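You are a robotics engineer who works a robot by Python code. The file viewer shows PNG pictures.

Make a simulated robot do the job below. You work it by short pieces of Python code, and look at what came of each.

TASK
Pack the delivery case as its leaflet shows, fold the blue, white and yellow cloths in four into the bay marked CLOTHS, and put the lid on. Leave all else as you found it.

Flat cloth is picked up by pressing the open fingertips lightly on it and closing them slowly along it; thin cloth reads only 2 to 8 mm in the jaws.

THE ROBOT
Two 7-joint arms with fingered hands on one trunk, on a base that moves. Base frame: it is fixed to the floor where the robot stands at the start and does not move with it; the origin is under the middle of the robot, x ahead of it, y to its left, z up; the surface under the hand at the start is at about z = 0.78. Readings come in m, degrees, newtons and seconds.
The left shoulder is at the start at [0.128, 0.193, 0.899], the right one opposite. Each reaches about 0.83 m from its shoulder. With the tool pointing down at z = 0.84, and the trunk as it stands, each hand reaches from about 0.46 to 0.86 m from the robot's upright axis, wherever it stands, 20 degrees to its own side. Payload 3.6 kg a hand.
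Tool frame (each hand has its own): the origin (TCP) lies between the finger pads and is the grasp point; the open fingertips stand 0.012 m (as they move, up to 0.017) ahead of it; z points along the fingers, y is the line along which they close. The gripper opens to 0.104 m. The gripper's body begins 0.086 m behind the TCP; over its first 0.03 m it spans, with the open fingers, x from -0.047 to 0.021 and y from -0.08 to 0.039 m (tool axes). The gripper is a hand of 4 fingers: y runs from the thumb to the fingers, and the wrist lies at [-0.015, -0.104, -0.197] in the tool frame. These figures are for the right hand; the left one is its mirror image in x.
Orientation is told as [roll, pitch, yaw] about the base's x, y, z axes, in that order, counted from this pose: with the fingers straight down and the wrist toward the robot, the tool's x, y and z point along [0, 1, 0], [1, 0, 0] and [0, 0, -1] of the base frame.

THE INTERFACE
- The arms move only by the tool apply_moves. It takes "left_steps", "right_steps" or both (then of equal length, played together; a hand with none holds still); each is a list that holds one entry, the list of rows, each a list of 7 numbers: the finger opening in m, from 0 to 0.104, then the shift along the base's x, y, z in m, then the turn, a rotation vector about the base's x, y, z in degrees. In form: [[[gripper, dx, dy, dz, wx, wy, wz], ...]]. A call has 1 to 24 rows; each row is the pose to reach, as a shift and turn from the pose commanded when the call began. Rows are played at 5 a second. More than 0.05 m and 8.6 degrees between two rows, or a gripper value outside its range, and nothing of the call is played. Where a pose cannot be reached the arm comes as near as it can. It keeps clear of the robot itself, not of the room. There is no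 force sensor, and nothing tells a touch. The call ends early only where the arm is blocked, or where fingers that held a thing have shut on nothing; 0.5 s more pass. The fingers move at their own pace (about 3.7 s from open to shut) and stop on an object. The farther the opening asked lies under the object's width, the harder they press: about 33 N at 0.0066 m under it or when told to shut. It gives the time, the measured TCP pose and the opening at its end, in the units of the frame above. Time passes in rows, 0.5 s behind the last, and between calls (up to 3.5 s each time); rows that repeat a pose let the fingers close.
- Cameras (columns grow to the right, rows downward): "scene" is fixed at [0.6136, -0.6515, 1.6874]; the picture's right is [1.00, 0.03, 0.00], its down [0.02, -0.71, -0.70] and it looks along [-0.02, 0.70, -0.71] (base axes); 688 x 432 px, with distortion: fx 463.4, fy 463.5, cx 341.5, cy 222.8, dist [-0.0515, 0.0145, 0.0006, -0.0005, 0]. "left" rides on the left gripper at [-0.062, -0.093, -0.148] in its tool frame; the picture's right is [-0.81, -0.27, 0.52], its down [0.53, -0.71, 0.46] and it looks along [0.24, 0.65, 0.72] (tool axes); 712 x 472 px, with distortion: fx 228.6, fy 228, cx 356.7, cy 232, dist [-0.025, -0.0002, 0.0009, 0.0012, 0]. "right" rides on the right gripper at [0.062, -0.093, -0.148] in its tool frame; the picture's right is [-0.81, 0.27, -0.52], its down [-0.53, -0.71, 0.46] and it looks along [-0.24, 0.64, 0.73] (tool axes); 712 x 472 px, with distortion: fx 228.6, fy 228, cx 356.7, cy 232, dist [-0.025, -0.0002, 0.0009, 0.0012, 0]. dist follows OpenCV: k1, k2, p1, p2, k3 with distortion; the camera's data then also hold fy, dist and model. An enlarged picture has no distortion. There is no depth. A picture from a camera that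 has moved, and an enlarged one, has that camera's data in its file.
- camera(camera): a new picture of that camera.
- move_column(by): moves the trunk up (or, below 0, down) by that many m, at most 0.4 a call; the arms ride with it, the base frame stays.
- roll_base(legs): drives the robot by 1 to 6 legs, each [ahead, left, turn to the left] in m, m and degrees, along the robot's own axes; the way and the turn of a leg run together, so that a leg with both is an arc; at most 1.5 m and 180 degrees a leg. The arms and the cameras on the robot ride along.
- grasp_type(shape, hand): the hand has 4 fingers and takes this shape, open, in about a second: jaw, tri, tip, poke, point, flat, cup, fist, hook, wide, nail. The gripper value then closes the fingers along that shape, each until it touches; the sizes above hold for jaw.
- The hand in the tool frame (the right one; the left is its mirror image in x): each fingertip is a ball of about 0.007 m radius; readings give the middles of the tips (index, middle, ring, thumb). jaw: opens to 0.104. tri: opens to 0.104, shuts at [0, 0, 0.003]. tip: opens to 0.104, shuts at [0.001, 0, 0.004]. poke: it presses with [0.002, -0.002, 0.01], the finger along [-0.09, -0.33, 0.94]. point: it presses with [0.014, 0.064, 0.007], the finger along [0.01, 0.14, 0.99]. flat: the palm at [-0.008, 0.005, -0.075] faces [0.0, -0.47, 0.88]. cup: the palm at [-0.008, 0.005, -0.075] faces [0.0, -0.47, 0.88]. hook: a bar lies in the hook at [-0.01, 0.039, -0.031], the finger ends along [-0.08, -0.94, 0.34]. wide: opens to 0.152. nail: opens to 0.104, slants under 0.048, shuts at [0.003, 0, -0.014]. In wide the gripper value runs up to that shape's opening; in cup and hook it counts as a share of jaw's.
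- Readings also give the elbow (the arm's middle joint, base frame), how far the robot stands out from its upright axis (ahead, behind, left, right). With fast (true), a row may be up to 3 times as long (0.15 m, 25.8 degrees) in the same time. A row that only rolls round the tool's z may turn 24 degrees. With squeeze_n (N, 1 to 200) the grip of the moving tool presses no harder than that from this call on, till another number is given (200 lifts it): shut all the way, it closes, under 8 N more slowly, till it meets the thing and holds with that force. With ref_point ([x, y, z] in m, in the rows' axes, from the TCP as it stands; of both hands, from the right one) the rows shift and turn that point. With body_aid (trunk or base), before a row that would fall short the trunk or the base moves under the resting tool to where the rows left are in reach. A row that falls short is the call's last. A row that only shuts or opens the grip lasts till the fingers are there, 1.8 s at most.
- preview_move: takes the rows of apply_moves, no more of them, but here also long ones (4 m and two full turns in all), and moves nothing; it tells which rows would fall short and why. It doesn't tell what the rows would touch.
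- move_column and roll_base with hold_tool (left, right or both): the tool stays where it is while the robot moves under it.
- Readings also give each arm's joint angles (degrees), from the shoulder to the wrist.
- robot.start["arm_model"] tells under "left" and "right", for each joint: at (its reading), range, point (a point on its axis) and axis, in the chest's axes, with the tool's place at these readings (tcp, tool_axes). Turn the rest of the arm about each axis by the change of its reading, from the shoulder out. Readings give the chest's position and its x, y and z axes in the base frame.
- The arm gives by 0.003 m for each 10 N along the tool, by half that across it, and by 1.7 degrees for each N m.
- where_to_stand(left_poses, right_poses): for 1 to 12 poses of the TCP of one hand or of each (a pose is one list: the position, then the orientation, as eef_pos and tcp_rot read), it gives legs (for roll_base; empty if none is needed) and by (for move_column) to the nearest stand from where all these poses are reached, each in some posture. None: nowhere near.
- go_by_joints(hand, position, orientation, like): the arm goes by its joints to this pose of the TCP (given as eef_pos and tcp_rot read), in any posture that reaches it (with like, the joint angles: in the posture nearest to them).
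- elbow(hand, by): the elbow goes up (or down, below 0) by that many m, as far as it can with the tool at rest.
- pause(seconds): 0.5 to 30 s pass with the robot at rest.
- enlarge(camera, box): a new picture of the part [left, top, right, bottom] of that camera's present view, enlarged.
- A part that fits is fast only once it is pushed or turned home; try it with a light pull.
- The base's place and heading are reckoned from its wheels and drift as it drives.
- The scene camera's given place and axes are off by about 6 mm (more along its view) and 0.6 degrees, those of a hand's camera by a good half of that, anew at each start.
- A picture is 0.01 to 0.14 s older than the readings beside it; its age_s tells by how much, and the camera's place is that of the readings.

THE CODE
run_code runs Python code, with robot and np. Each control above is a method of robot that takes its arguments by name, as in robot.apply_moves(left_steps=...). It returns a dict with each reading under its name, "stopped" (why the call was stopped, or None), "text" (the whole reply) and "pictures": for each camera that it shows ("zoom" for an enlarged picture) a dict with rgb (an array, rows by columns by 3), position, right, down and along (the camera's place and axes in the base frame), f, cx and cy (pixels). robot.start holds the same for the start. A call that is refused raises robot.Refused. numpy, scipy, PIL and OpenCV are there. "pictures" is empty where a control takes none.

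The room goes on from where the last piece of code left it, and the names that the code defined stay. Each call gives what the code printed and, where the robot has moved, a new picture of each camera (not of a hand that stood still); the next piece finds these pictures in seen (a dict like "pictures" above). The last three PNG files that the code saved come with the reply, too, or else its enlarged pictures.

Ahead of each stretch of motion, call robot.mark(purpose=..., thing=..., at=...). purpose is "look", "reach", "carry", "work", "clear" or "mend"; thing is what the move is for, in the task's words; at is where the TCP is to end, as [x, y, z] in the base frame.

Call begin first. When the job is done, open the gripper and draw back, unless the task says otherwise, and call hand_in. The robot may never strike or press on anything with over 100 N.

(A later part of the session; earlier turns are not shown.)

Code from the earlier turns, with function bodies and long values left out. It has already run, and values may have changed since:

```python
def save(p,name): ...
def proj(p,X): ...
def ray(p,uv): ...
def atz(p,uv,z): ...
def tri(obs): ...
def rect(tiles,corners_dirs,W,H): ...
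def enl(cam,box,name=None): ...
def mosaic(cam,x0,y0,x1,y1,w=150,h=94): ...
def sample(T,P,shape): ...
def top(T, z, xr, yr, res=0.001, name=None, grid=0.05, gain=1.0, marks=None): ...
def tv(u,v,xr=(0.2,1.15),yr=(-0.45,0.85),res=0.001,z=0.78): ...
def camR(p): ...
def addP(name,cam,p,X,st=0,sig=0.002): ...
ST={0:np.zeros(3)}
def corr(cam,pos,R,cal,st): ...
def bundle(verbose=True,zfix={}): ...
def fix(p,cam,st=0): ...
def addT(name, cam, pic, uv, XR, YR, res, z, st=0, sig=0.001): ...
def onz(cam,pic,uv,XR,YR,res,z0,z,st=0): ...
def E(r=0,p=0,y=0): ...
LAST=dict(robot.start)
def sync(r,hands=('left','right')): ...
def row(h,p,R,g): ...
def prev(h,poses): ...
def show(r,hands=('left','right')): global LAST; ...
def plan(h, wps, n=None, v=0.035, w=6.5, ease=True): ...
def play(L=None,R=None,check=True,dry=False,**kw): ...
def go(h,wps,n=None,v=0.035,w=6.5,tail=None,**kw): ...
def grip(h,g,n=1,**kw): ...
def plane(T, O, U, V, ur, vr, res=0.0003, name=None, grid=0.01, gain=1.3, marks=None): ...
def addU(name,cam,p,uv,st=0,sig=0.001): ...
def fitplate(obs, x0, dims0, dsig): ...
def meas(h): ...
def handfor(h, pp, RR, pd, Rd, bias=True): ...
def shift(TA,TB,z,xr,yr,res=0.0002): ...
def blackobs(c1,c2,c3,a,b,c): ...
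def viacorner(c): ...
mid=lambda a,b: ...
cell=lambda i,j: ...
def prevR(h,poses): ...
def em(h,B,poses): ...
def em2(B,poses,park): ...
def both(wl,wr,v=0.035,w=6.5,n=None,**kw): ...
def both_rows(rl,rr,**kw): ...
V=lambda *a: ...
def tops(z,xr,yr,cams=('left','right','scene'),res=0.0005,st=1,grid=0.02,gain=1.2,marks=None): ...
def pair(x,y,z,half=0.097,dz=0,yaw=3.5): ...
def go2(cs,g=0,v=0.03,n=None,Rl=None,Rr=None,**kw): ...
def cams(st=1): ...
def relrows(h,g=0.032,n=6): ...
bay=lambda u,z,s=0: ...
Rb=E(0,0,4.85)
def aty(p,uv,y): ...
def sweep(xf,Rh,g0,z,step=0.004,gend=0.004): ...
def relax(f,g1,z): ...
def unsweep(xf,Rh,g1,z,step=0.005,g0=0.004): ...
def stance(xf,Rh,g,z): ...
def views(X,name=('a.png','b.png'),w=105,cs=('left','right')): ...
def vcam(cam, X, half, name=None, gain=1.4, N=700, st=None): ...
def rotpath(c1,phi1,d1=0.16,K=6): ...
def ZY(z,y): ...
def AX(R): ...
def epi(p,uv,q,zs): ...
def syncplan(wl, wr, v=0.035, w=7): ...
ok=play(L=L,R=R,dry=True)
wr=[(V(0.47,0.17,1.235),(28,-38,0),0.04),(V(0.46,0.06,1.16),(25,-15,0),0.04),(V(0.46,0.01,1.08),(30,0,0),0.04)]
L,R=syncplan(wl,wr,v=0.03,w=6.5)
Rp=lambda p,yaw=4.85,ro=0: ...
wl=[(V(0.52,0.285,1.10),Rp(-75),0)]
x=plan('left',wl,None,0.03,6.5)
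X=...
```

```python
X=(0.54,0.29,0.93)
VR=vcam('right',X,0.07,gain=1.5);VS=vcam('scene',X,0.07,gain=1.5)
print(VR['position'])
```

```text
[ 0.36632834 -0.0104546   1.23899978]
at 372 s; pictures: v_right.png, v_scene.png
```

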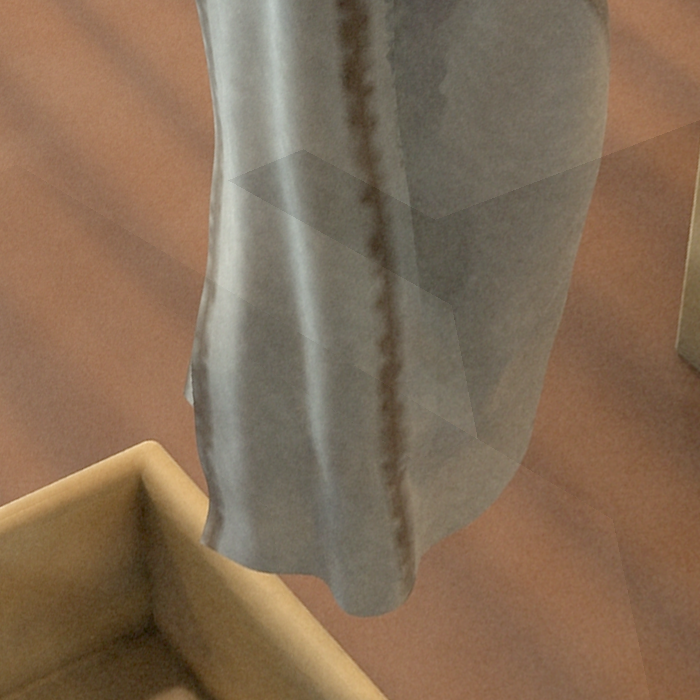

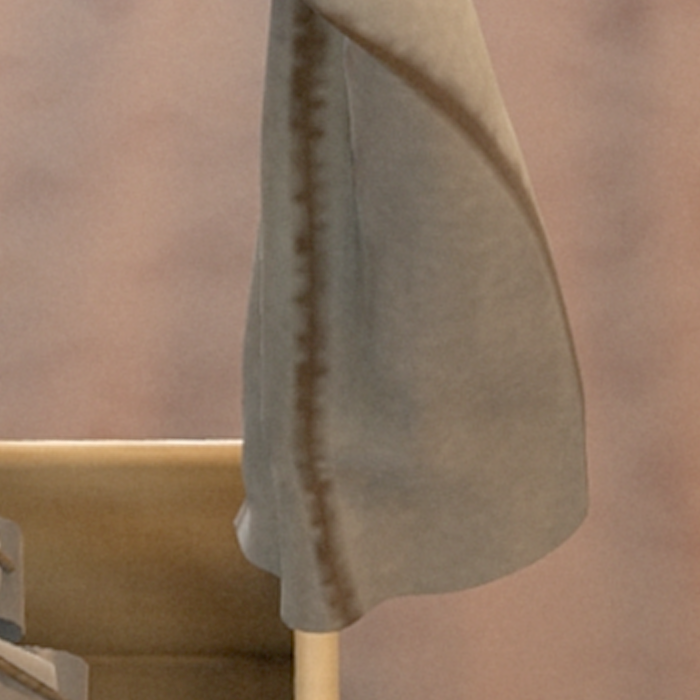

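```python
for n,a,b in(('corner',(203,543),(236,524)),('kink',(320,580),(280,580)),('bulge',(355,614),(290,626)),('stripe',(408,590),(352,620)),('crease',(515,470),(585,520))):
    print(n,tri([(VR,a),(VS,b)]))
```

```text
corner (array([0.515 , 0.3114, 0.8659]), [0.0012, 0.0012])
kink (array([0.5268, 0.2797, 0.878 ]), [0.0007, 0.0007])
bulge (array([0.5298, 0.2701, 0.8744]), [0.0011, 0.0011])
stripe (array([0.5422, 0.2693, 0.8768]), [0.0004, 0.0004])
crease (array([0.586 , 0.2954, 0.8767]), [0.0057, 0.0057])
at 372 s; pictures: none, as the robot has not moved
```

```python
wl=[(V(0.478,0.288,1.095),Rp(-75,-48),0)]
x=plan('left',wl,None,0.03,6)
if play(L=x,dry=True):
    robot.mark(purpose='mend',thing='white cloth',at=[0.478,0.288,1.095])
    play(L=x,check=False)
    X=(0.48,0.28,0.95)
    robot.camera(camera='scene')
    VR=vcam('right',X,0.12,gain=1.4);VS=vcam('scene',X,0.12,gain=1.5)
```

```text
PREVIEW 12 every row is in reach
left fingertips at the last pose, as now bent (base frame): [[0.473, 0.28, 1.094], [0.486, 0.291, 1.095], [0.452, 0.352, 1.109], [0.479, 0.287, 1.085]]
t 374.7 stopped: None base [-0.0712, 0.3626, 0.0] chest [-0.0169, 0.3664, 1.172]
  left [0.4774, 0.2871, 1.0965] [0.2, -75.2, -47.8] w 0.0 q [125.0, 32.6, -120.4, 114.3, -59.3, -59.0, 144.3] el [0.276, 0.706, 1.179]
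  err left [-0.6 -0.9  1.5] [-0.1 -0.2  0.4]
at 376 s; pictures: scene, left, v_right.png, v_scene.png
```

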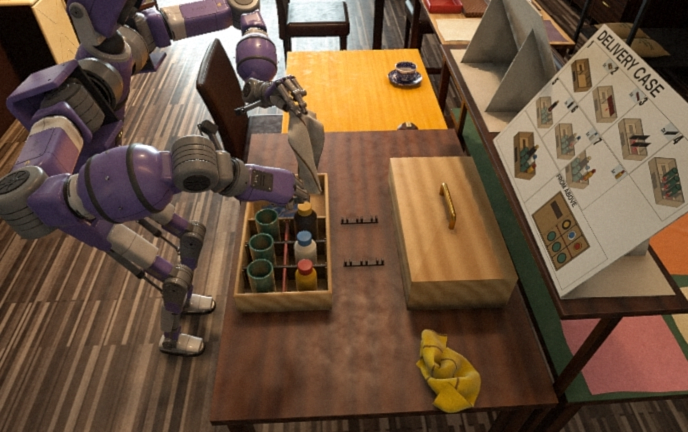

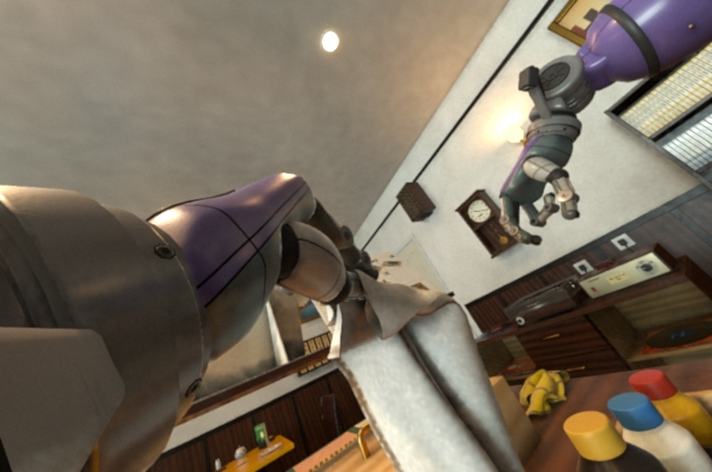

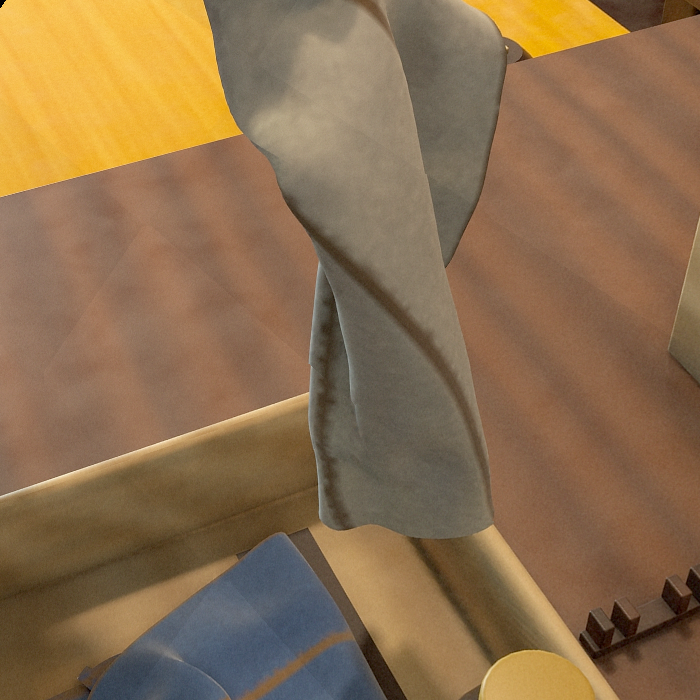

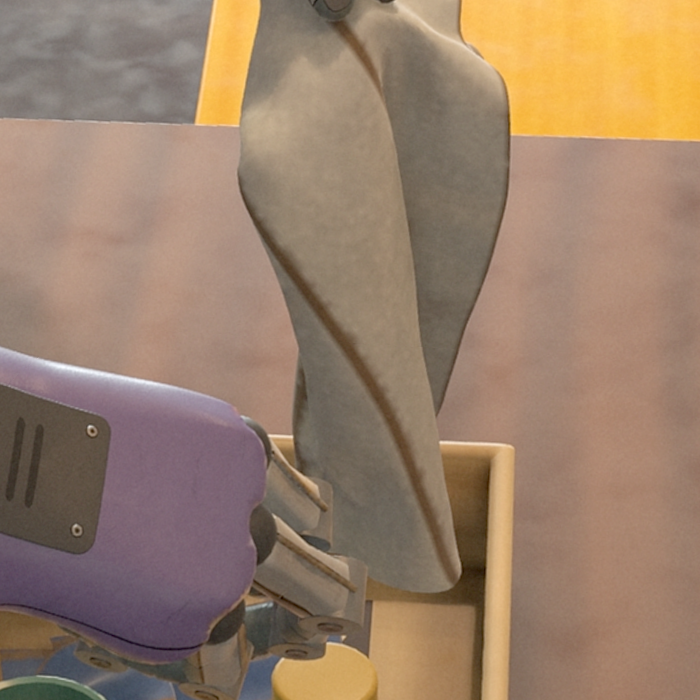

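```python
wl=[(V(0.474,0.288,1.035),Rp(-75,-50),0),(V(0.435,0.283,1.003),Rp(-68,-46),0),(V(0.39,0.274,0.968),Rp(-52,-30),0)]
x=plan('left',wl,None,0.02,5.5)
print(prevR('left',[(w[0],w[1]) for w in wl]+[(V(0.355,0.265,0.93),Rp(-30,-10)),(V(0.37,0.265,0.92),Rp(-10,0)),(V(0.42,0.268,0.89),Rp(10)),(V(0.455,0.27,0.83),Rp(20))]))
if play(L=x,dry=True):
    robot.mark(purpose='mend',thing='white cloth',at=[0.39,0.274,0.968])
    play(L=x,check=False)
    X=(0.43,0.275,0.86)
    VR=vcam('right',X,0.12,gain=1.4);VS=vcam('scene',X,0.12,gain=1.5)
```

```text
every row is in reach
PREVIEW 13 every row is in reach
left fingertips at the last pose, as now bent (base frame): [[0.386, 0.266, 0.966], [0.396, 0.279, 0.968], [0.354, 0.322, 1.007], [0.388, 0.277, 0.959]]
t 378.8 stopped: None base [-0.0712, 0.3626, 0.0] chest [-0.0169, 0.3662, 1.1717]
  left [0.3888, 0.273, 0.9696] [0.1, -52.2, -30.0] w 0.0 q [109.4, 22.6, -116.6, 130.6, -27.9, -83.9, 106.2] el [0.2921, 0.655, 1.102]
  err left [-1.2 -1.   1.6] [-0.  -0.2  0.1]
at 379 s; pictures: scene, left, v_right.png, v_scene.png
```

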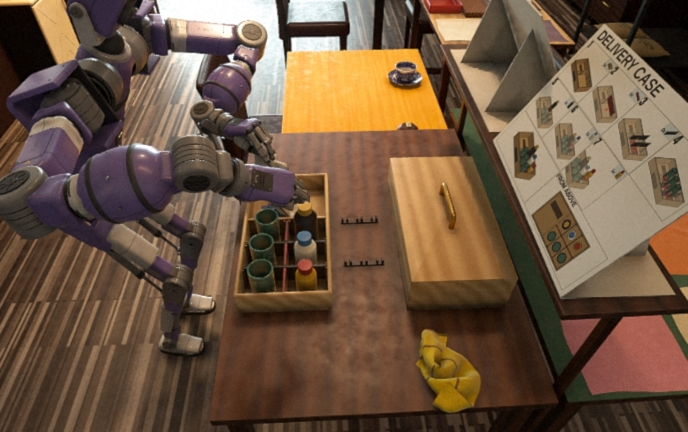

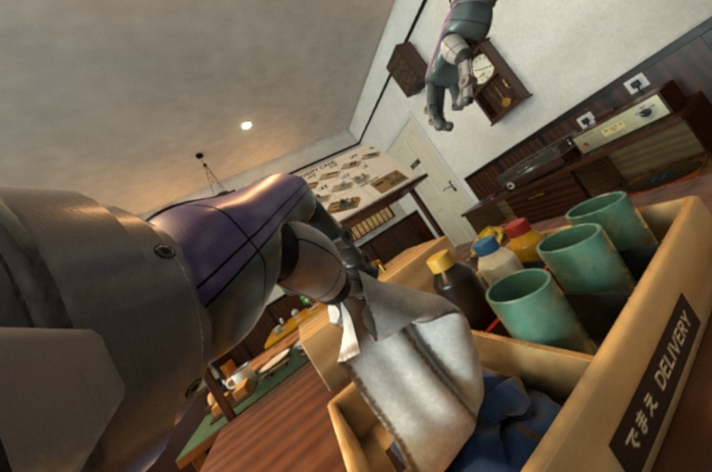

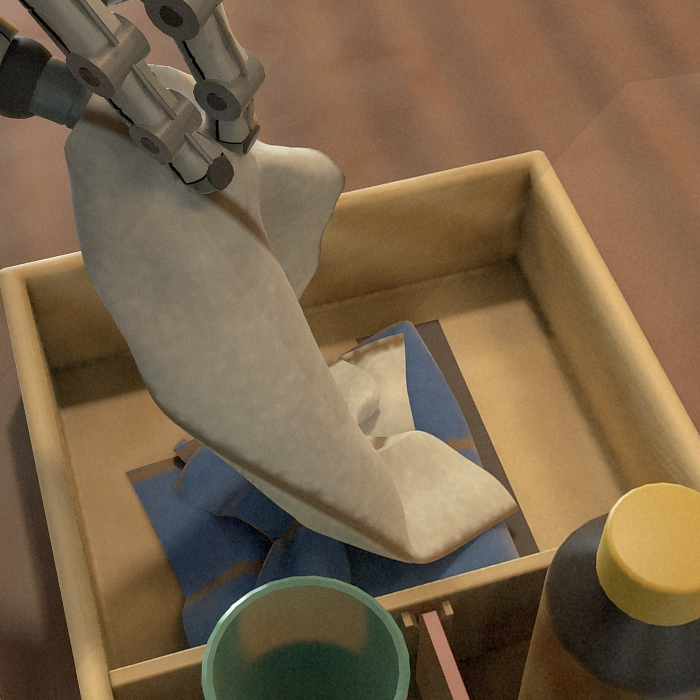

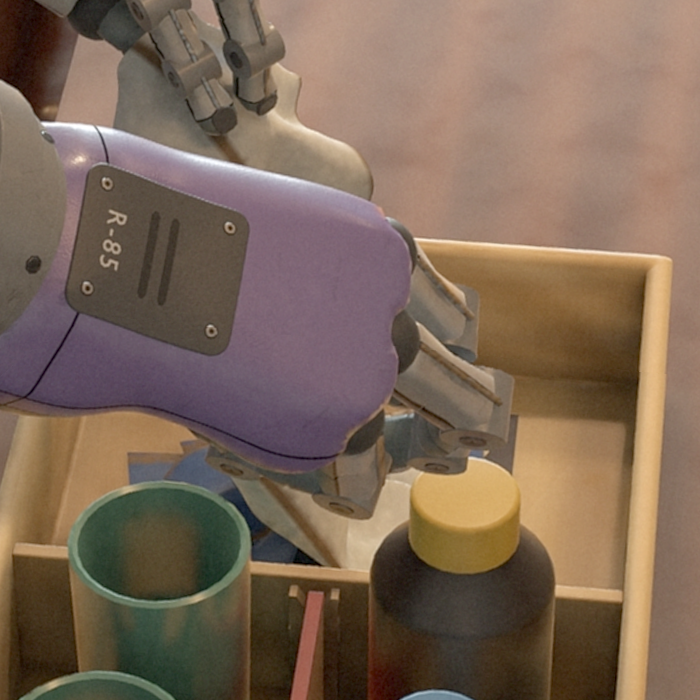

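```python
print(atz(VR,[(404,335),(517,510),(380,440),(415,560)],0.808).round(3))
wl=[(V(0.362,0.272,0.945),Rp(-40,-15),0),(V(0.348,0.270,0.922),Rp(-25,0),0)]
robot.mark(purpose='mend',thing='white cloth',at=[0.348,0.27,0.922])
go('left',wl,v=0.02,w=5.5)
X=(0.42,0.27,0.84)
VR=vcam('right',X,0.11,gain=1.4);VL=vcam('left',X,0.11,gain=1.4)
```

```text
[[0.461 0.316 0.808]
 [0.482 0.23  0.808]
 [0.441 0.27  0.808]
 [0.441 0.218 0.808]]
t 381.5 stopped: None base [-0.0712, 0.3626, 0.0] chest [-0.0169, 0.3662, 1.1717]
  left [0.3469, 0.2691, 0.9232] [0.1, -24.9, 0.3] w 0.0 q [70.1, 1.6, -78.5, 122.6, -21.9, -115.4, 68.2] el [0.212, 0.54, 0.932]
  err left [-1.1 -0.9  1.2] [0.1 0.1 0.3]
at 382 s; pictures: scene, left, v_right.png, v_left.png
```

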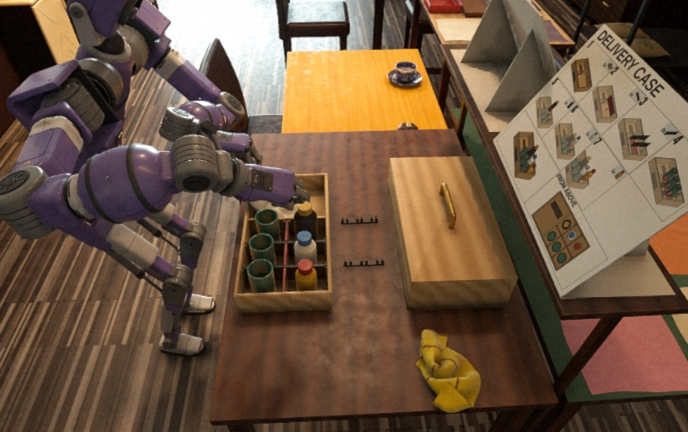

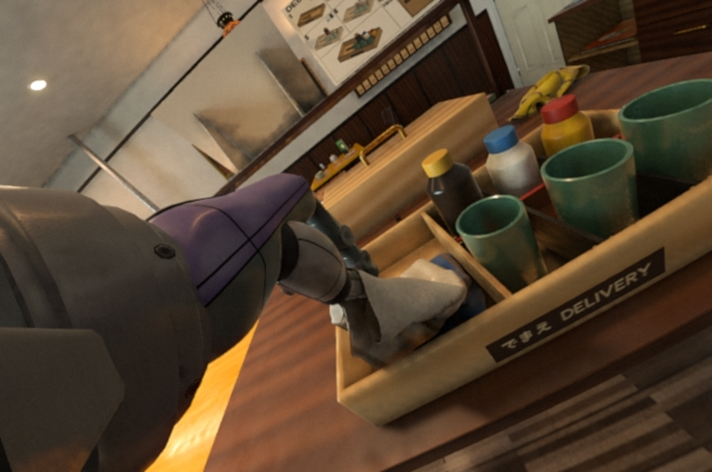

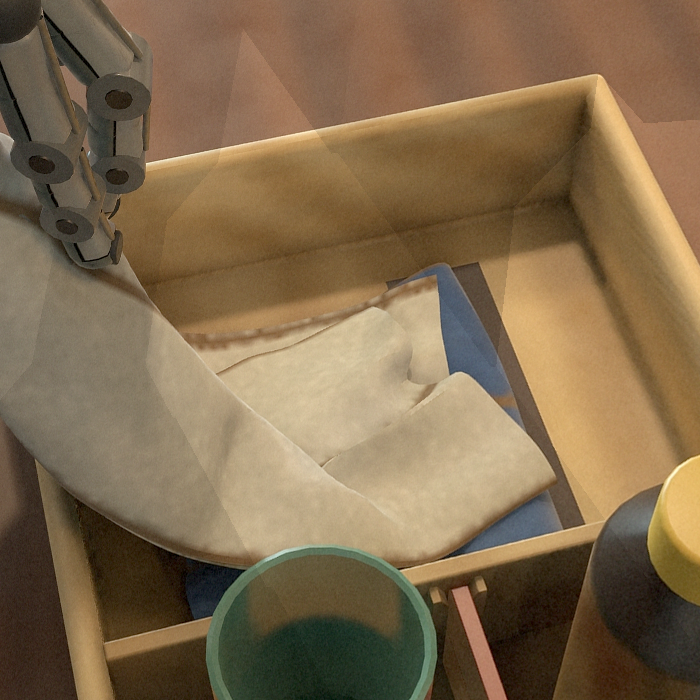

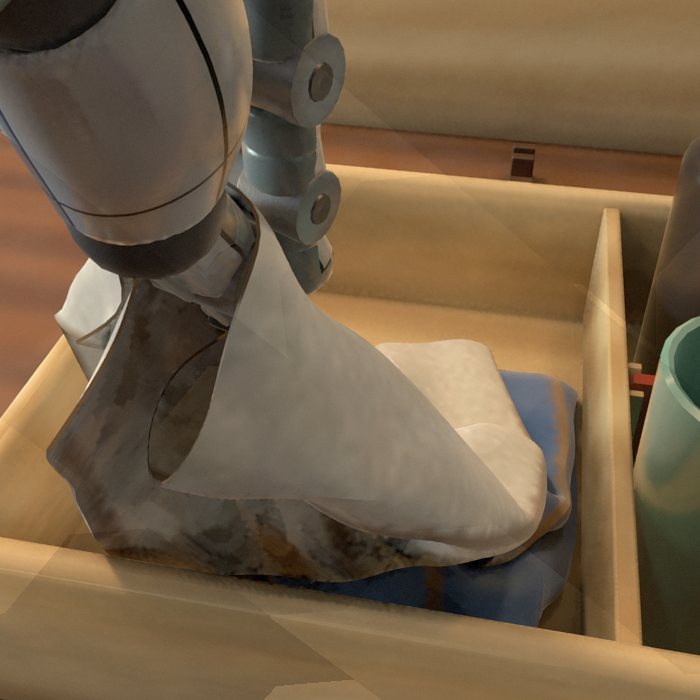

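```python
wl=[(V(0.36,0.27,0.917),Rp(0,4),0),(V(0.405,0.272,0.893),Rp(32),0)]
robot.mark(purpose='mend',thing='white cloth',at=[0.405,0.272,0.893])
go('left',wl,v=0.02,w=5.5)
X=(0.41,0.27,0.84)
VR=vcam('right',X,0.11,gain=1.4);VL=vcam('left',X,0.11,gain=1.4)
```

```text
PREVIEW 14 left hand would fall short: row 8, 9, 10, 11, 12, 13, 14 (row 8: the arm would meet the robot's body; short by 0.008 m and 8.0 degrees; another posture of the arm reaches the last pose; with body_aid the robot looks for a place from which the rows are in reach)
left fingertips at the last pose, as now bent (base frame): [[0.403, 0.262, 0.892], [0.402, 0.279, 0.89], [0.433, 0.299, 0.952], [0.395, 0.272, 0.895]]
Traceback (most recent call last):
  File "code155", line 3, in <module>
    go('left',wl,v=0.02,w=5.5)
    ~~^^^^^^^^^^^^^^^^^^^^^^^^
  File "code11", line 45, in go
    return play(**{h[0].upper():x},**kw)
  File "code11", line 32, in play
    raise RuntimeError('short')
RuntimeError: short
at 382 s; pictures: scene
```

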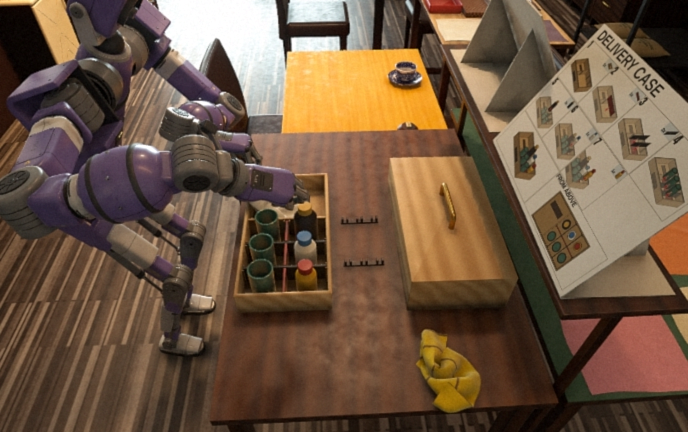

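```python
for wl_ in ([(V(0.36,0.27,0.917),Rp(0,-5),0),(V(0.405,0.272,0.893),Rp(32,-5),0)],[(V(0.36,0.27,0.917),Rp(0,-10),0),(V(0.405,0.272,0.893),Rp(28,-10,-10),0)]):
    x=plan('left',wl_,None,0.02,5.5);print(robot.preview_move(left_steps=[[row('left',*q) for q in x]])['text'].split('\n')[0])
```

```text
left hand would fall short: row 8, 9, 10, 11, 12, 13, 14 (row 8: the arm would meet the robot's body; short by 0.004 m and 3.0 degrees; another posture of the arm reaches the last pose; with body_aid the robot looks for a place from which the rows are in reach)
every row is in reach
at 382 s; pictures: scene
```

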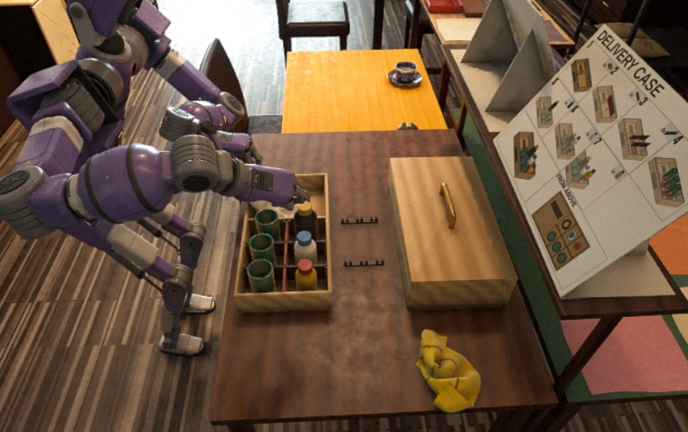

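```python
robot.mark(purpose='mend',thing='white cloth',at=[0.405,0.272,0.893])
r=robot.elbow(hand='left',by=0.18);show(r,['left'])
x=plan('left',wl,None,0.02,5.5)
if play(L=x,dry=True):
    play(L=x,check=False)
    X=(0.41,0.27,0.84)
    VR=vcam('right',X,0.11,gain=1.4);VL=vcam('left',X,0.11,gain=1.4)
```

```text
t 382.0 stopped: None base [-0.0712, 0.3626, 0.0] chest [-0.0169, 0.3662, 1.1717]
  left [0.347, 0.269, 0.9232] [0.1, -25.0, 0.3] w 0.0 q [70.2, 1.7, -78.7, 122.6, -21.9, -115.3, 68.4] el [0.212, 0.54, 0.932]
PREVIEW 14 left hand would fall short: row 8, 9, 10, 11, 12, 13, 14 (row 8: the arm would meet the robot's body; short by 0.008 m and 8.0 degrees; another posture of the arm reaches the last pose; with body_aid the robot looks for a place from which the rows are in reach)
left fingertips at the last pose, as now bent (base frame): [[0.403, 0.262, 0.892], [0.402, 0.279, 0.89], [0.433, 0.299, 0.952], [0.395, 0.272, 0.895]]
at 382 s; pictures: scene
```

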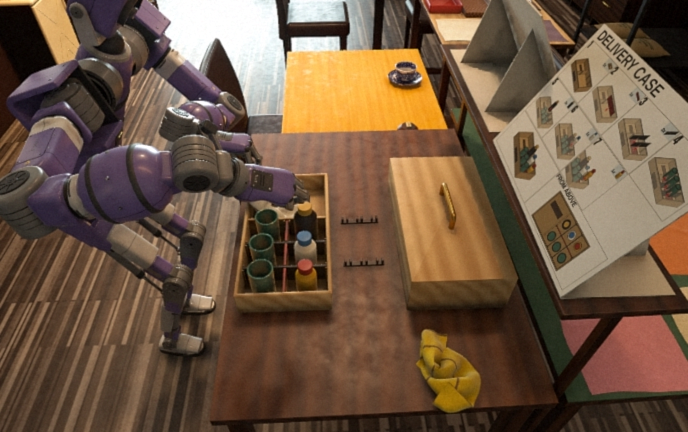

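```python
for a,b in (((0,-10,-5),(30,0,-5)),((0,-10,-5),(30,-4,-8)),((0,-12,-8),(32,3,0)),((5,-15,-10),(32,3,0)),((0,-10,-5),(20,0,-5))):
    wl_=[(V(0.362,0.27,0.917),Rp(*a),0),(V(0.405,0.272,0.893),Rp(*b),0)]
    x=plan('left',wl_,None,0.02,5.5);print(a,b,robot.preview_move(left_steps=[[row('left',*q) for q in x]])['text'].split('\n')[0][:160])
```

```text
(0, -10, -5) (30, 0, -5) every row is in reach
(0, -10, -5) (30, -4, -8) every row is in reach
(0, -12, -8) (32, 3, 0) every row is in reach
(5, -15, -10) (32, 3, 0) every row is in reach
(0, -10, -5) (20, 0, -5) every row is in reach
at 382 s; pictures: scene
```

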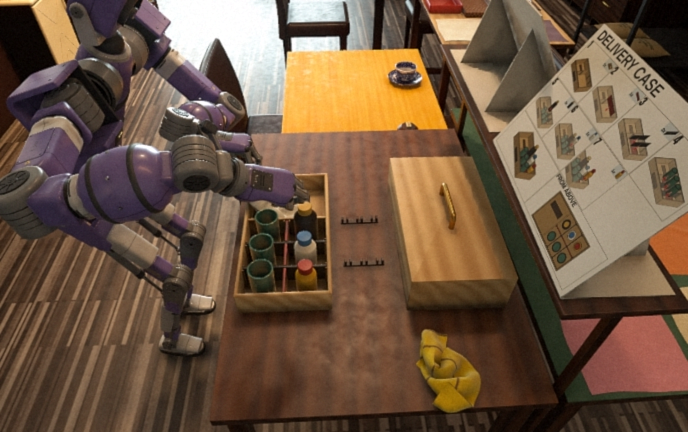

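```python
wl=[(V(0.362,0.27,0.917),Rp(0,-12,-8),0),(V(0.405,0.272,0.893),Rp(32,3,0),0)]
robot.mark(purpose='mend',thing='white cloth',at=[0.405,0.272,0.893])
go('left',wl,v=0.02,w=5.5)
X=(0.41,0.27,0.84)
VR=vcam('right',X,0.11,gain=1.4);VL=vcam('left',X,0.11,gain=1.4)
```

```text
t 385.6 stopped: None base [-0.0712, 0.3626, 0.0] chest [-0.0167, 0.3661, 1.1715]
  left [0.4038, 0.2713, 0.8946] [0.3, 32.0, 3.0] w 0.0 q [98.8, 2.2, -71.0, 78.6, 61.5, -101.5, 72.0] el [0.298, 0.544, 1.065]
  err left [-1.2 -0.7  1.6] [ 0.3  0.  -0.2]
at 386 s; pictures: scene, left, v_right.png, v_left.png
```

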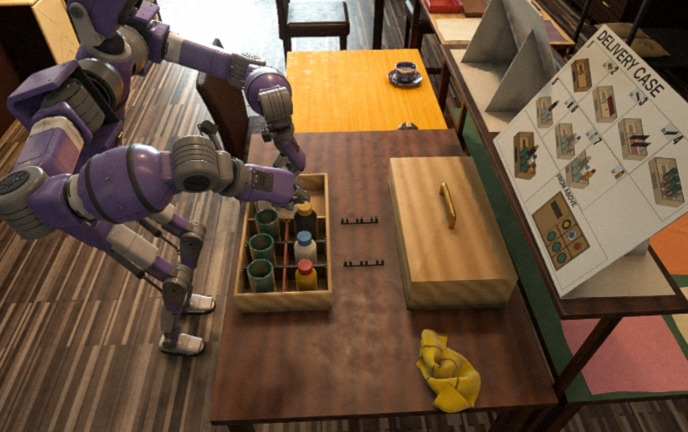

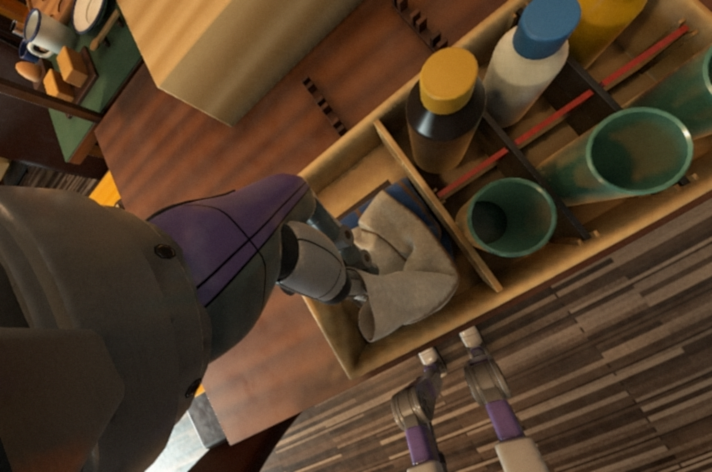

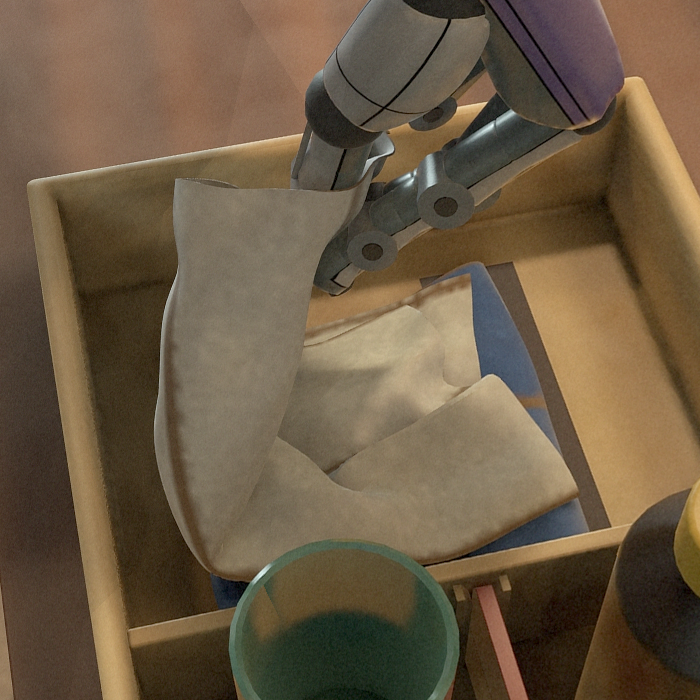

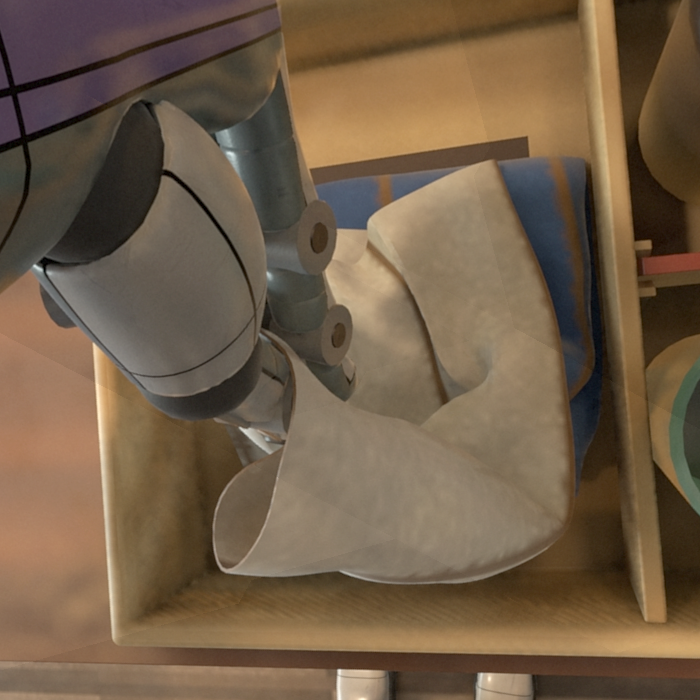

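```python
robot.mark(purpose='mend',thing='white cloth',at=[0.438,0.27,0.826])
go('left',[(V(0.431,0.271,0.86),Rp(34,3),0),(V(0.438,0.27,0.826),Rp(32,3),0)],v=0.018,tail=[0.014])
X=(0.42,0.27,0.83)
VR=vcam('right',X,0.10,gain=1.4);VL=vcam('left',X,0.10,gain=1.4)
```

```text
t 388.3 stopped: None base [-0.0712, 0.3626, 0.0] chest [-0.0171, 0.3661, 1.1727]
  left [0.4371, 0.2689, 0.8278] [0.4, 31.9, 3.3] w 0.016 q [96.8, -1.1, -76.9, 63.6, 59.9, -89.9, 64.7] el [0.292, 0.525, 1.054]
  err left [-0.9 -1.1  1.8] [ 0.3 -0.1  0.1]
at 389 s; pictures: scene, left, v_right.png, v_left.png
```

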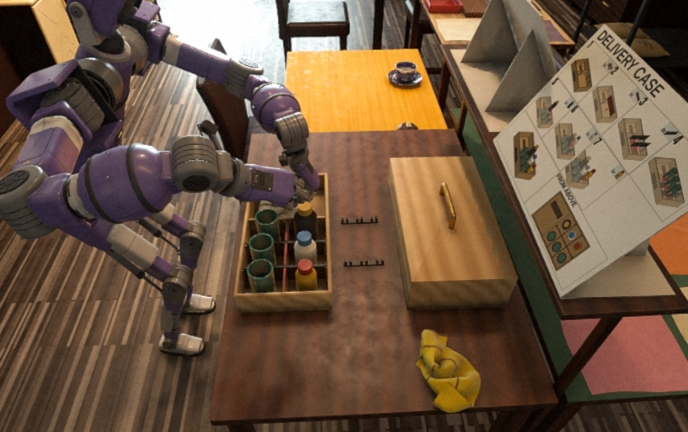

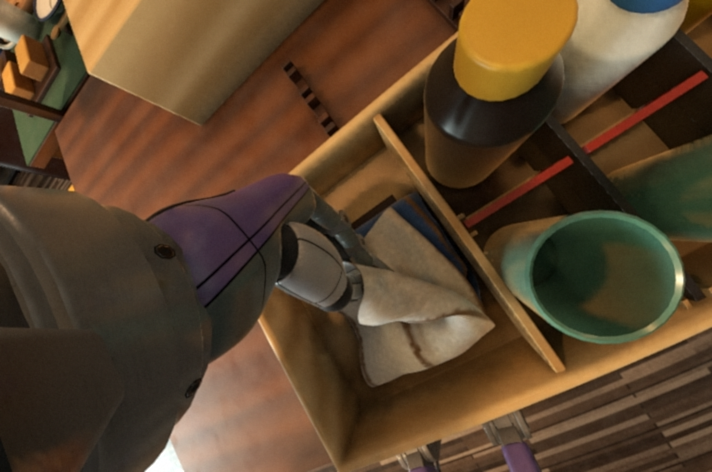

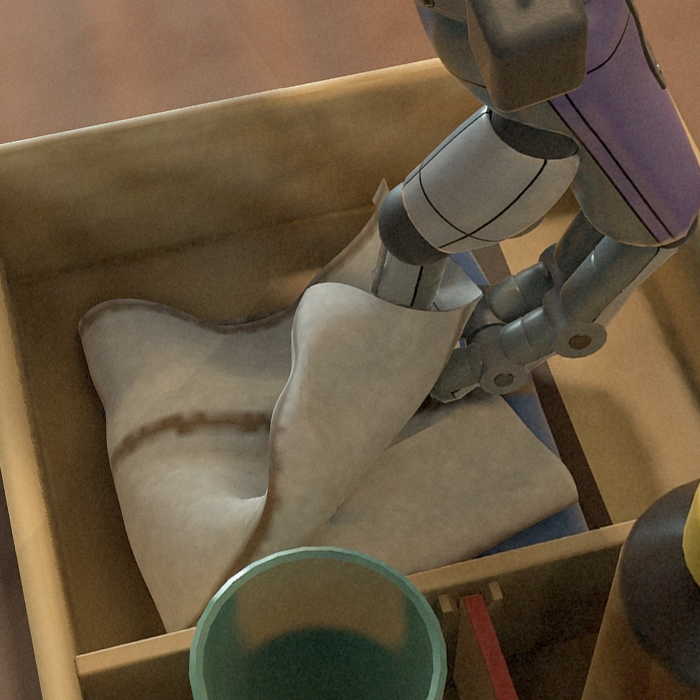

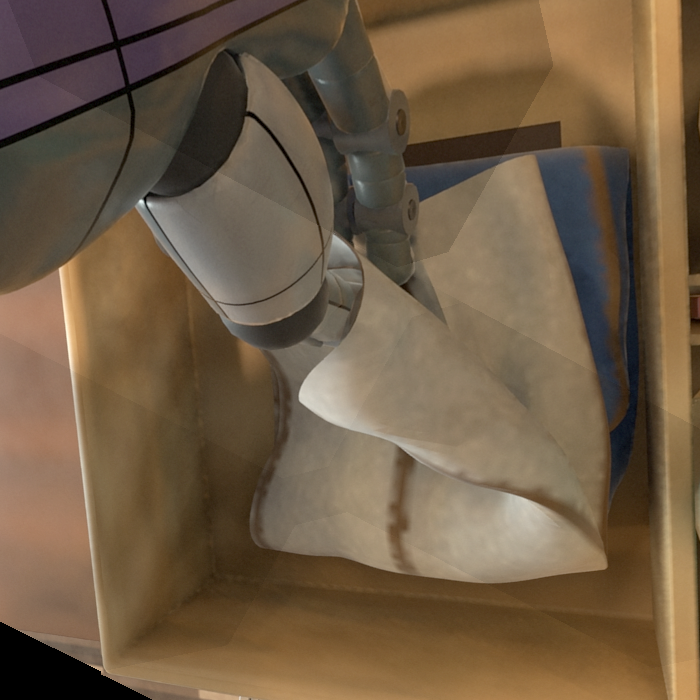

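```python
robot.mark(purpose='mend',thing='white cloth',at=[0.45,0.245,0.92])
go('left',[(V(0.440,0.266,0.843),Rp(28,0),0.016),(V(0.456,0.243,0.848),Rp(18,-5,-8),0.016),(V(0.466,0.228,0.85),Rp(10,-10,-14),0.016),(V(0.462,0.24,0.895),Rp(5,-25,-8),0.016),(V(0.445,0.268,0.925),Rp(0,-45),0.012)],v=0.016,w=6)
X=(0.42,0.27,0.82)
VR=vcam('right',X,0.10,gain=1.4);VL=vcam('left',X,0.10,gain=1.4)
```

```text
t 393.0 stopped: None base [-0.0712, 0.3626, 0.0] chest [-0.0169, 0.3662, 1.1716]
  left [0.4442, 0.2672, 0.9263] [0.3, -0.4, -44.8] w 0.0121 q [103.8, 17.7, -79.4, 99.2, 55.0, -67.5, 37.1] el [0.297, 0.627, 1.089]
  err left [-0.8 -0.8  1.3] [-0.1 -0.5  0.2]
at 393 s; pictures: scene, left, v_right.png, v_left.png
```

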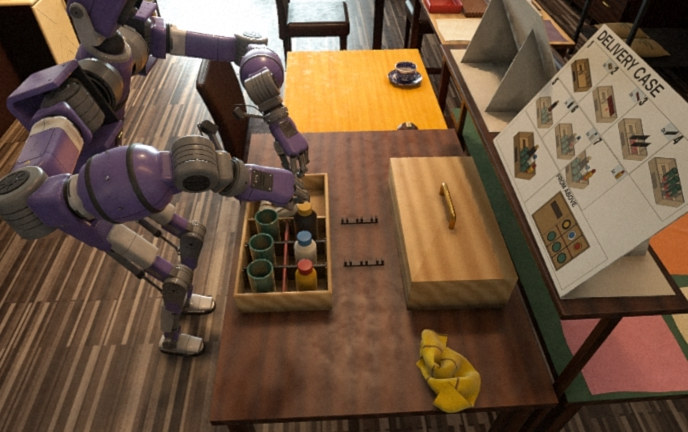

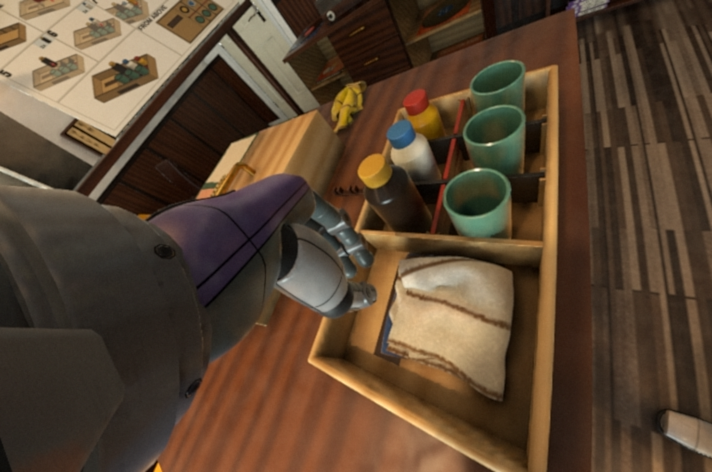

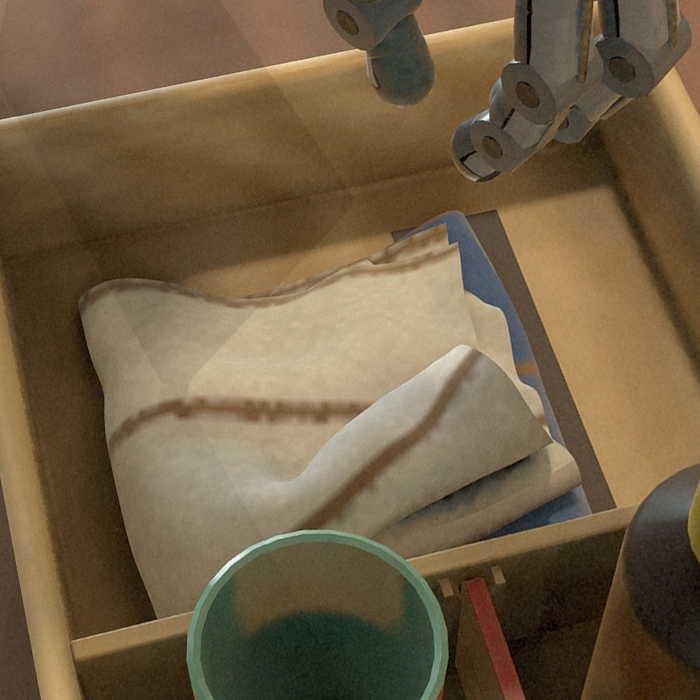

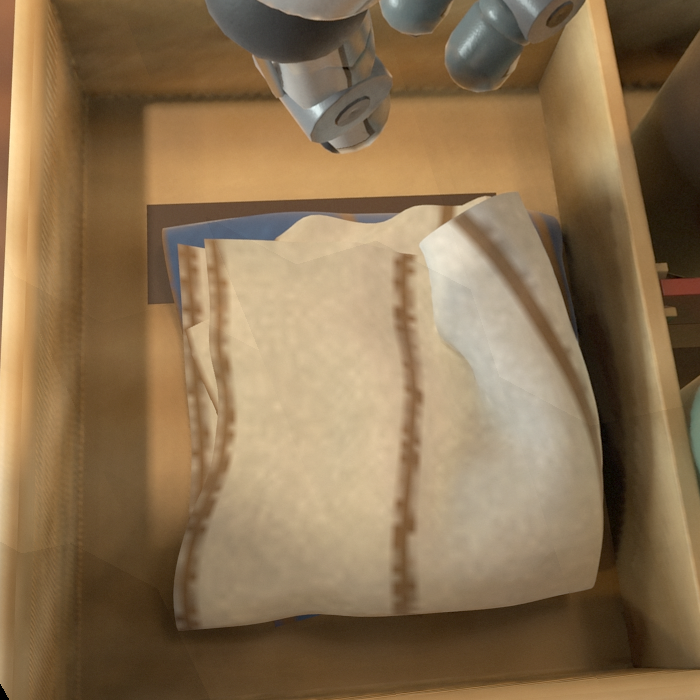

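```python
X=(0.80,-0.185,0.80)
VL=vcam('left',X,0.11,gain=1.4);VS=vcam('scene',X,0.11,gain=1.3)
o=tops(0.81,(0.31,0.55),(0.16,0.38),cams=('left',),res=0.0003)
```

```text
at 393 s; pictures: v_left.png, v_scene.png, t_left.png
```

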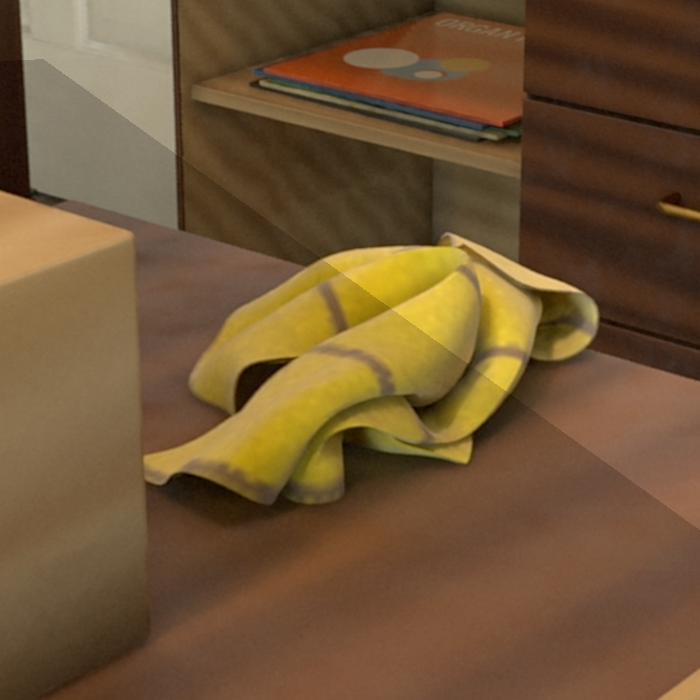

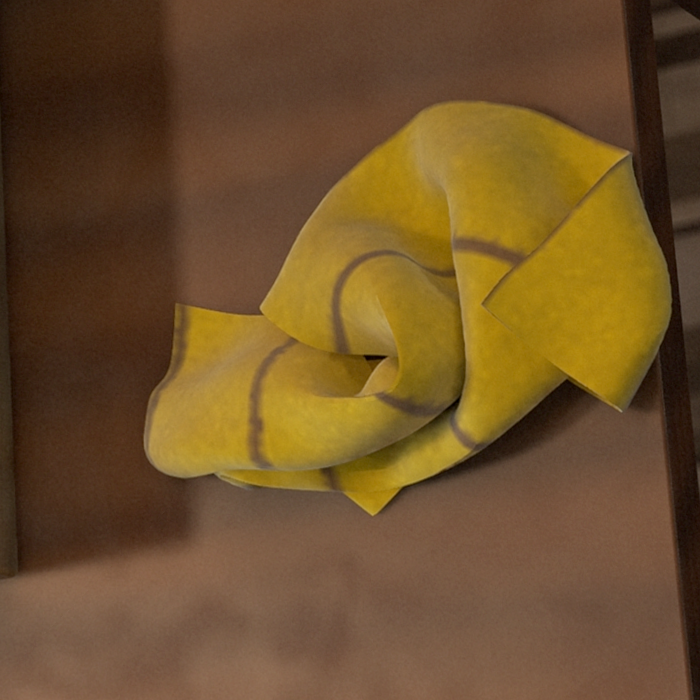

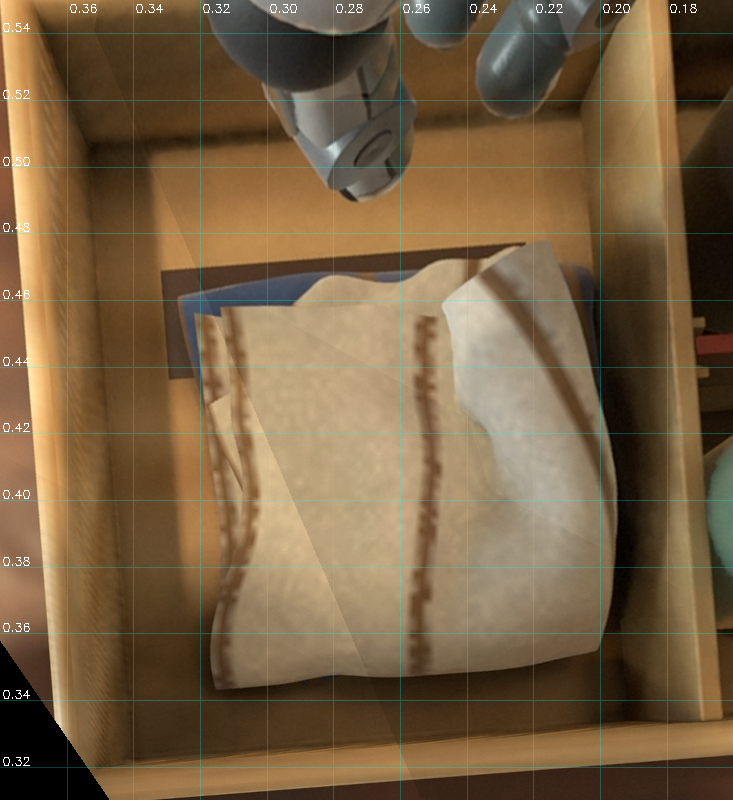

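```python
for n,a,b in(('P1',(146,457),(176,304)),('P2',(447,235),(482,304)),('P3',(469,463),(374,515)),('nearfold',(597,318),(620,411)),('edge',(560,288),(567,378)),('hem',(275,503),(152,462)),('P4',(192,385),(262,310)),('ridge',(470,255),(462,380))):
    print(n,tri([(VL,a),(VS,b)]))
print(robot.where_to_stand(right_poses=[[0.79,-0.225,0.83,0,-45,0],[0.75,-0.225,0.86,0,-45,0]])['text'])
```

```text
P1 (array([ 0.8215, -0.1135,  0.7818]), [0.0042, 0.0042])
P2 (array([ 0.807 , -0.2404,  0.8216]), [0.0019, 0.0019])
P3 (array([ 0.7492, -0.1832,  0.7785]), [0.0013, 0.0013])
nearfold (array([ 0.7734, -0.2747,  0.7932]), [0.0011, 0.0011])
edge (array([ 0.7817, -0.2634,  0.8052]), [0.0021, 0.0021])
hem (array([ 0.7657, -0.1106,  0.788 ]), [0.0071, 0.0071])
P4 (array([ 0.822 , -0.1441,  0.7911]), [0.0052, 0.0052])
ridge (array([ 0.7863, -0.2317,  0.821 ]), [0.0042, 0.0042])
legs: [[0.15, -0.15, 0.0]]
by: -0.2
at 393 s; pictures: scene
```

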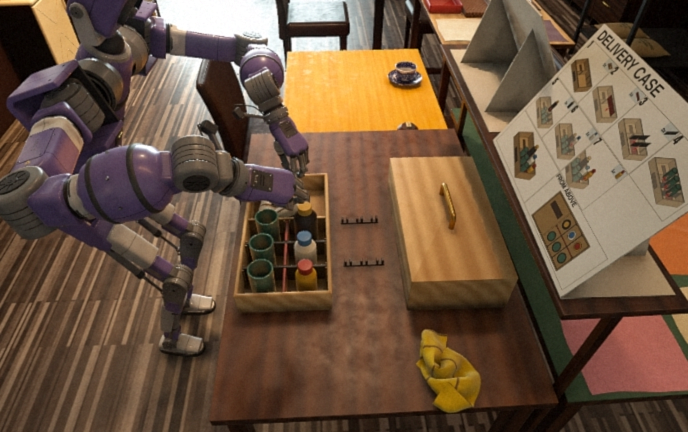

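```python
print(robot.where_to_stand(right_poses=[[0.795,-0.124,0.788,0,0,0]])['text'])
b0=np.array([-0.0712,0.3626])
def emv(h,B,dz,poses): return prevR(h,[(np.array(p)-[B[0]-b0[0],B[1]-b0[1],dz],E(*e)) for p,e in poses])
for B in((0.04,0.10),(0.04,0.18),(0.04,0.25)):
    for dz in(0,-0.08,-0.14):
        print(B,dz,emv('right',B,dz,[((0.70,-0.12,0.95),(0,0,0)),((0.795,-0.124,0.788),(0,-3,-10))])[:130])
print(LAST['text'])
```

```text
legs: [[0.3, -0.15, 0.0]]
by: 0.0
(0.04, 0.1) 0 every row is in reach
(0.04, 0.1) -0.08 every row is in reach
(0.04, 0.1) -0.14 every row is in reach
(0.04, 0.18) 0 right hand would fall short: row 2 (row 2: joint 7 at its end (1 is at the shoulder); short by 0.005 m and 0.0 degrees; the last p
(0.04, 0.18) -0.08 every row is in reach
(0.04, 0.18) -0.14 every row is in reach
(0.04, 0.25) 0 right hand would fall short: row 2 (row 2: joint 7 at its end (1 is at the shoulder); short by 0.041 m and 2.0 degrees; the last p
(0.04, 0.25) -0.08 right hand would fall short: row 2 (row 2: joint 7 at its end (1 is at the shoulder); short by 0.008 m and 0.0 degrees; another po
(0.04, 0.25) -0.14 every row is in reach
clock: 393.0
left_eef_pos: [0.4442, 0.2672, 0.9263]
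left_tcp_rot: [0.3, -0.4, -44.8]
left_width: 0.0121
left_shape: tri
left_fingertips: [[-0.0088, 0.0125, 0.0041], [0.0093, 0.0133, 0.0047], [0.0249, -0.0073, -0.055], [0.0002, -0.0141, 0.0028]]
left_joint angles: [103.8, 17.7, -79.4, 99.2, 55.0, -67.5, 37.1]
left_elbow: [0.297, 0.627, 1.089]
right_eef_pos: [0.461, 0.0086, 1.0808]
right_tcp_rot: [29.9, -0.2, -0.2]
right_width: 0.0398
right_shape: tri
right_fingertips: [[0.0081, 0.0276, 0.0037], [-0.0081, 0.0269, 0.0043], [-0.0254, -0.0073, -0.0549], [-0.0003, -0.028, 0.0036]]
right_joint angles: [136.2, 81.4, -95.2, 92.7, -68.7, 59.0, -161.3]
right_elbow: [0.074, -0.13, 1.182]
left joints allow a turn about the tool's z of: [100.0, -130.0]
trunk travel left (down, up): [-0.396, 0.14]
robot x, y, heading: [-0.0712, 0.3626, 0.0]
stands out: [0.59, 0.26, 0.32, 0.58]
chest position: [-0.0169, 0.3662, 1.1716]
chest axes: [[0.8779, 0.0019, -0.4789], [-0.0021, 1.0, 0.0], [0.4789, 0.001, 0.8779]]
at 393 s; pictures: scene
```

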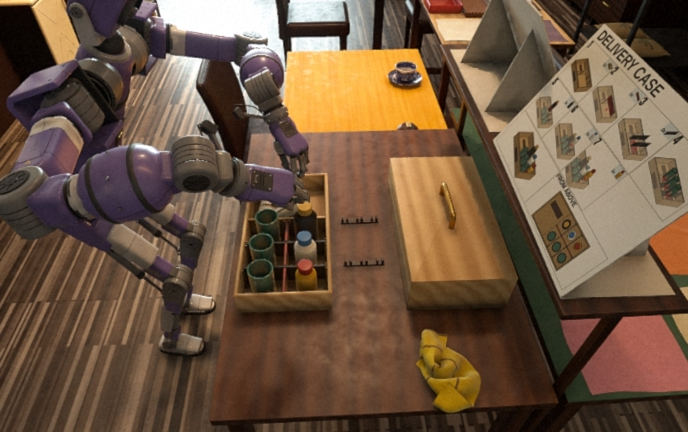

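```python
robot.mark(purpose='clear',thing='white cloth',at=[0.44,0.50,1.10])
go('left',[(V(0.44,0.30,1.0),(-8,0,-35),0.04),(V(0.44,0.50,1.10),(-40,0,0),0.04)],v=0.04,w=7.5)
robot.mark(purpose='reach',thing='yellow cloth',at=[0.795,-0.124,0.788])
r=robot.roll_base(legs=[[0.111,-0.263,0]]);show(r);sync(r)
ST[2]=np.zeros(3);STN=2
go('right',[(V(0.70,-0.16,0.97),(10,-3,-5),0.03),(V(0.785,-0.128,0.865),(0,-2,-8),0.03)],v=0.035)
X=(0.80,-0.135,0.785)
VR=vcam('right',X,0.07,gain=1.3);VS=vcam('scene',X,0.07,gain=1.3)
```

```text
t 395.8 stopped: None base [-0.0712, 0.3626, 0.0] chest [-0.0169, 0.366, 1.1725]
  left [0.4395, 0.4992, 1.1015] [-39.7, -0.3, 0.1] w 0.0386 q [96.5, 63.4, -47.1, 119.8, 81.2, -63.5, 67.2] el [0.154, 0.828, 1.122]
  err left [-0.5 -0.8  1.5] [ 0.3 -0.3  0.1]
t 399.0 stopped: None base [0.0365, 0.0972, -0.2] chest [0.0907, 0.0993, 1.1726]
  left [0.5473, 0.2305, 1.1014] [-39.6, -0.2, -0.1] w 0.0386 q [96.5, 63.3, -47.2, 119.8, 81.2, -63.6, 67.3] el [0.264, 0.561, 1.122]
  right [0.5674, -0.2599, 1.0806] [29.9, -0.2, -0.4] w 0.0398 q [136.0, 81.5, -95.3, 92.7, -68.7, 58.9, -161.3] el [0.18, -0.397, 1.183]
t 402.0 stopped: None base [0.0366, 0.0971, -0.2] chest [0.0908, 0.0997, 1.1724]
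  right [0.7851, -0.1273, 0.8644] [-0.1, -2.0, -7.9] w 0.0293 q [114.1, 24.5, -106.5, 45.8, -106.7, 41.8, -136.7] el [0.402, -0.197, 1.132]
  err right [ 0.1  0.7 -0.6] [-0.1  0.   0.1]
at 402 s; pictures: scene, right, left, v_right.png, v_scene.png
```

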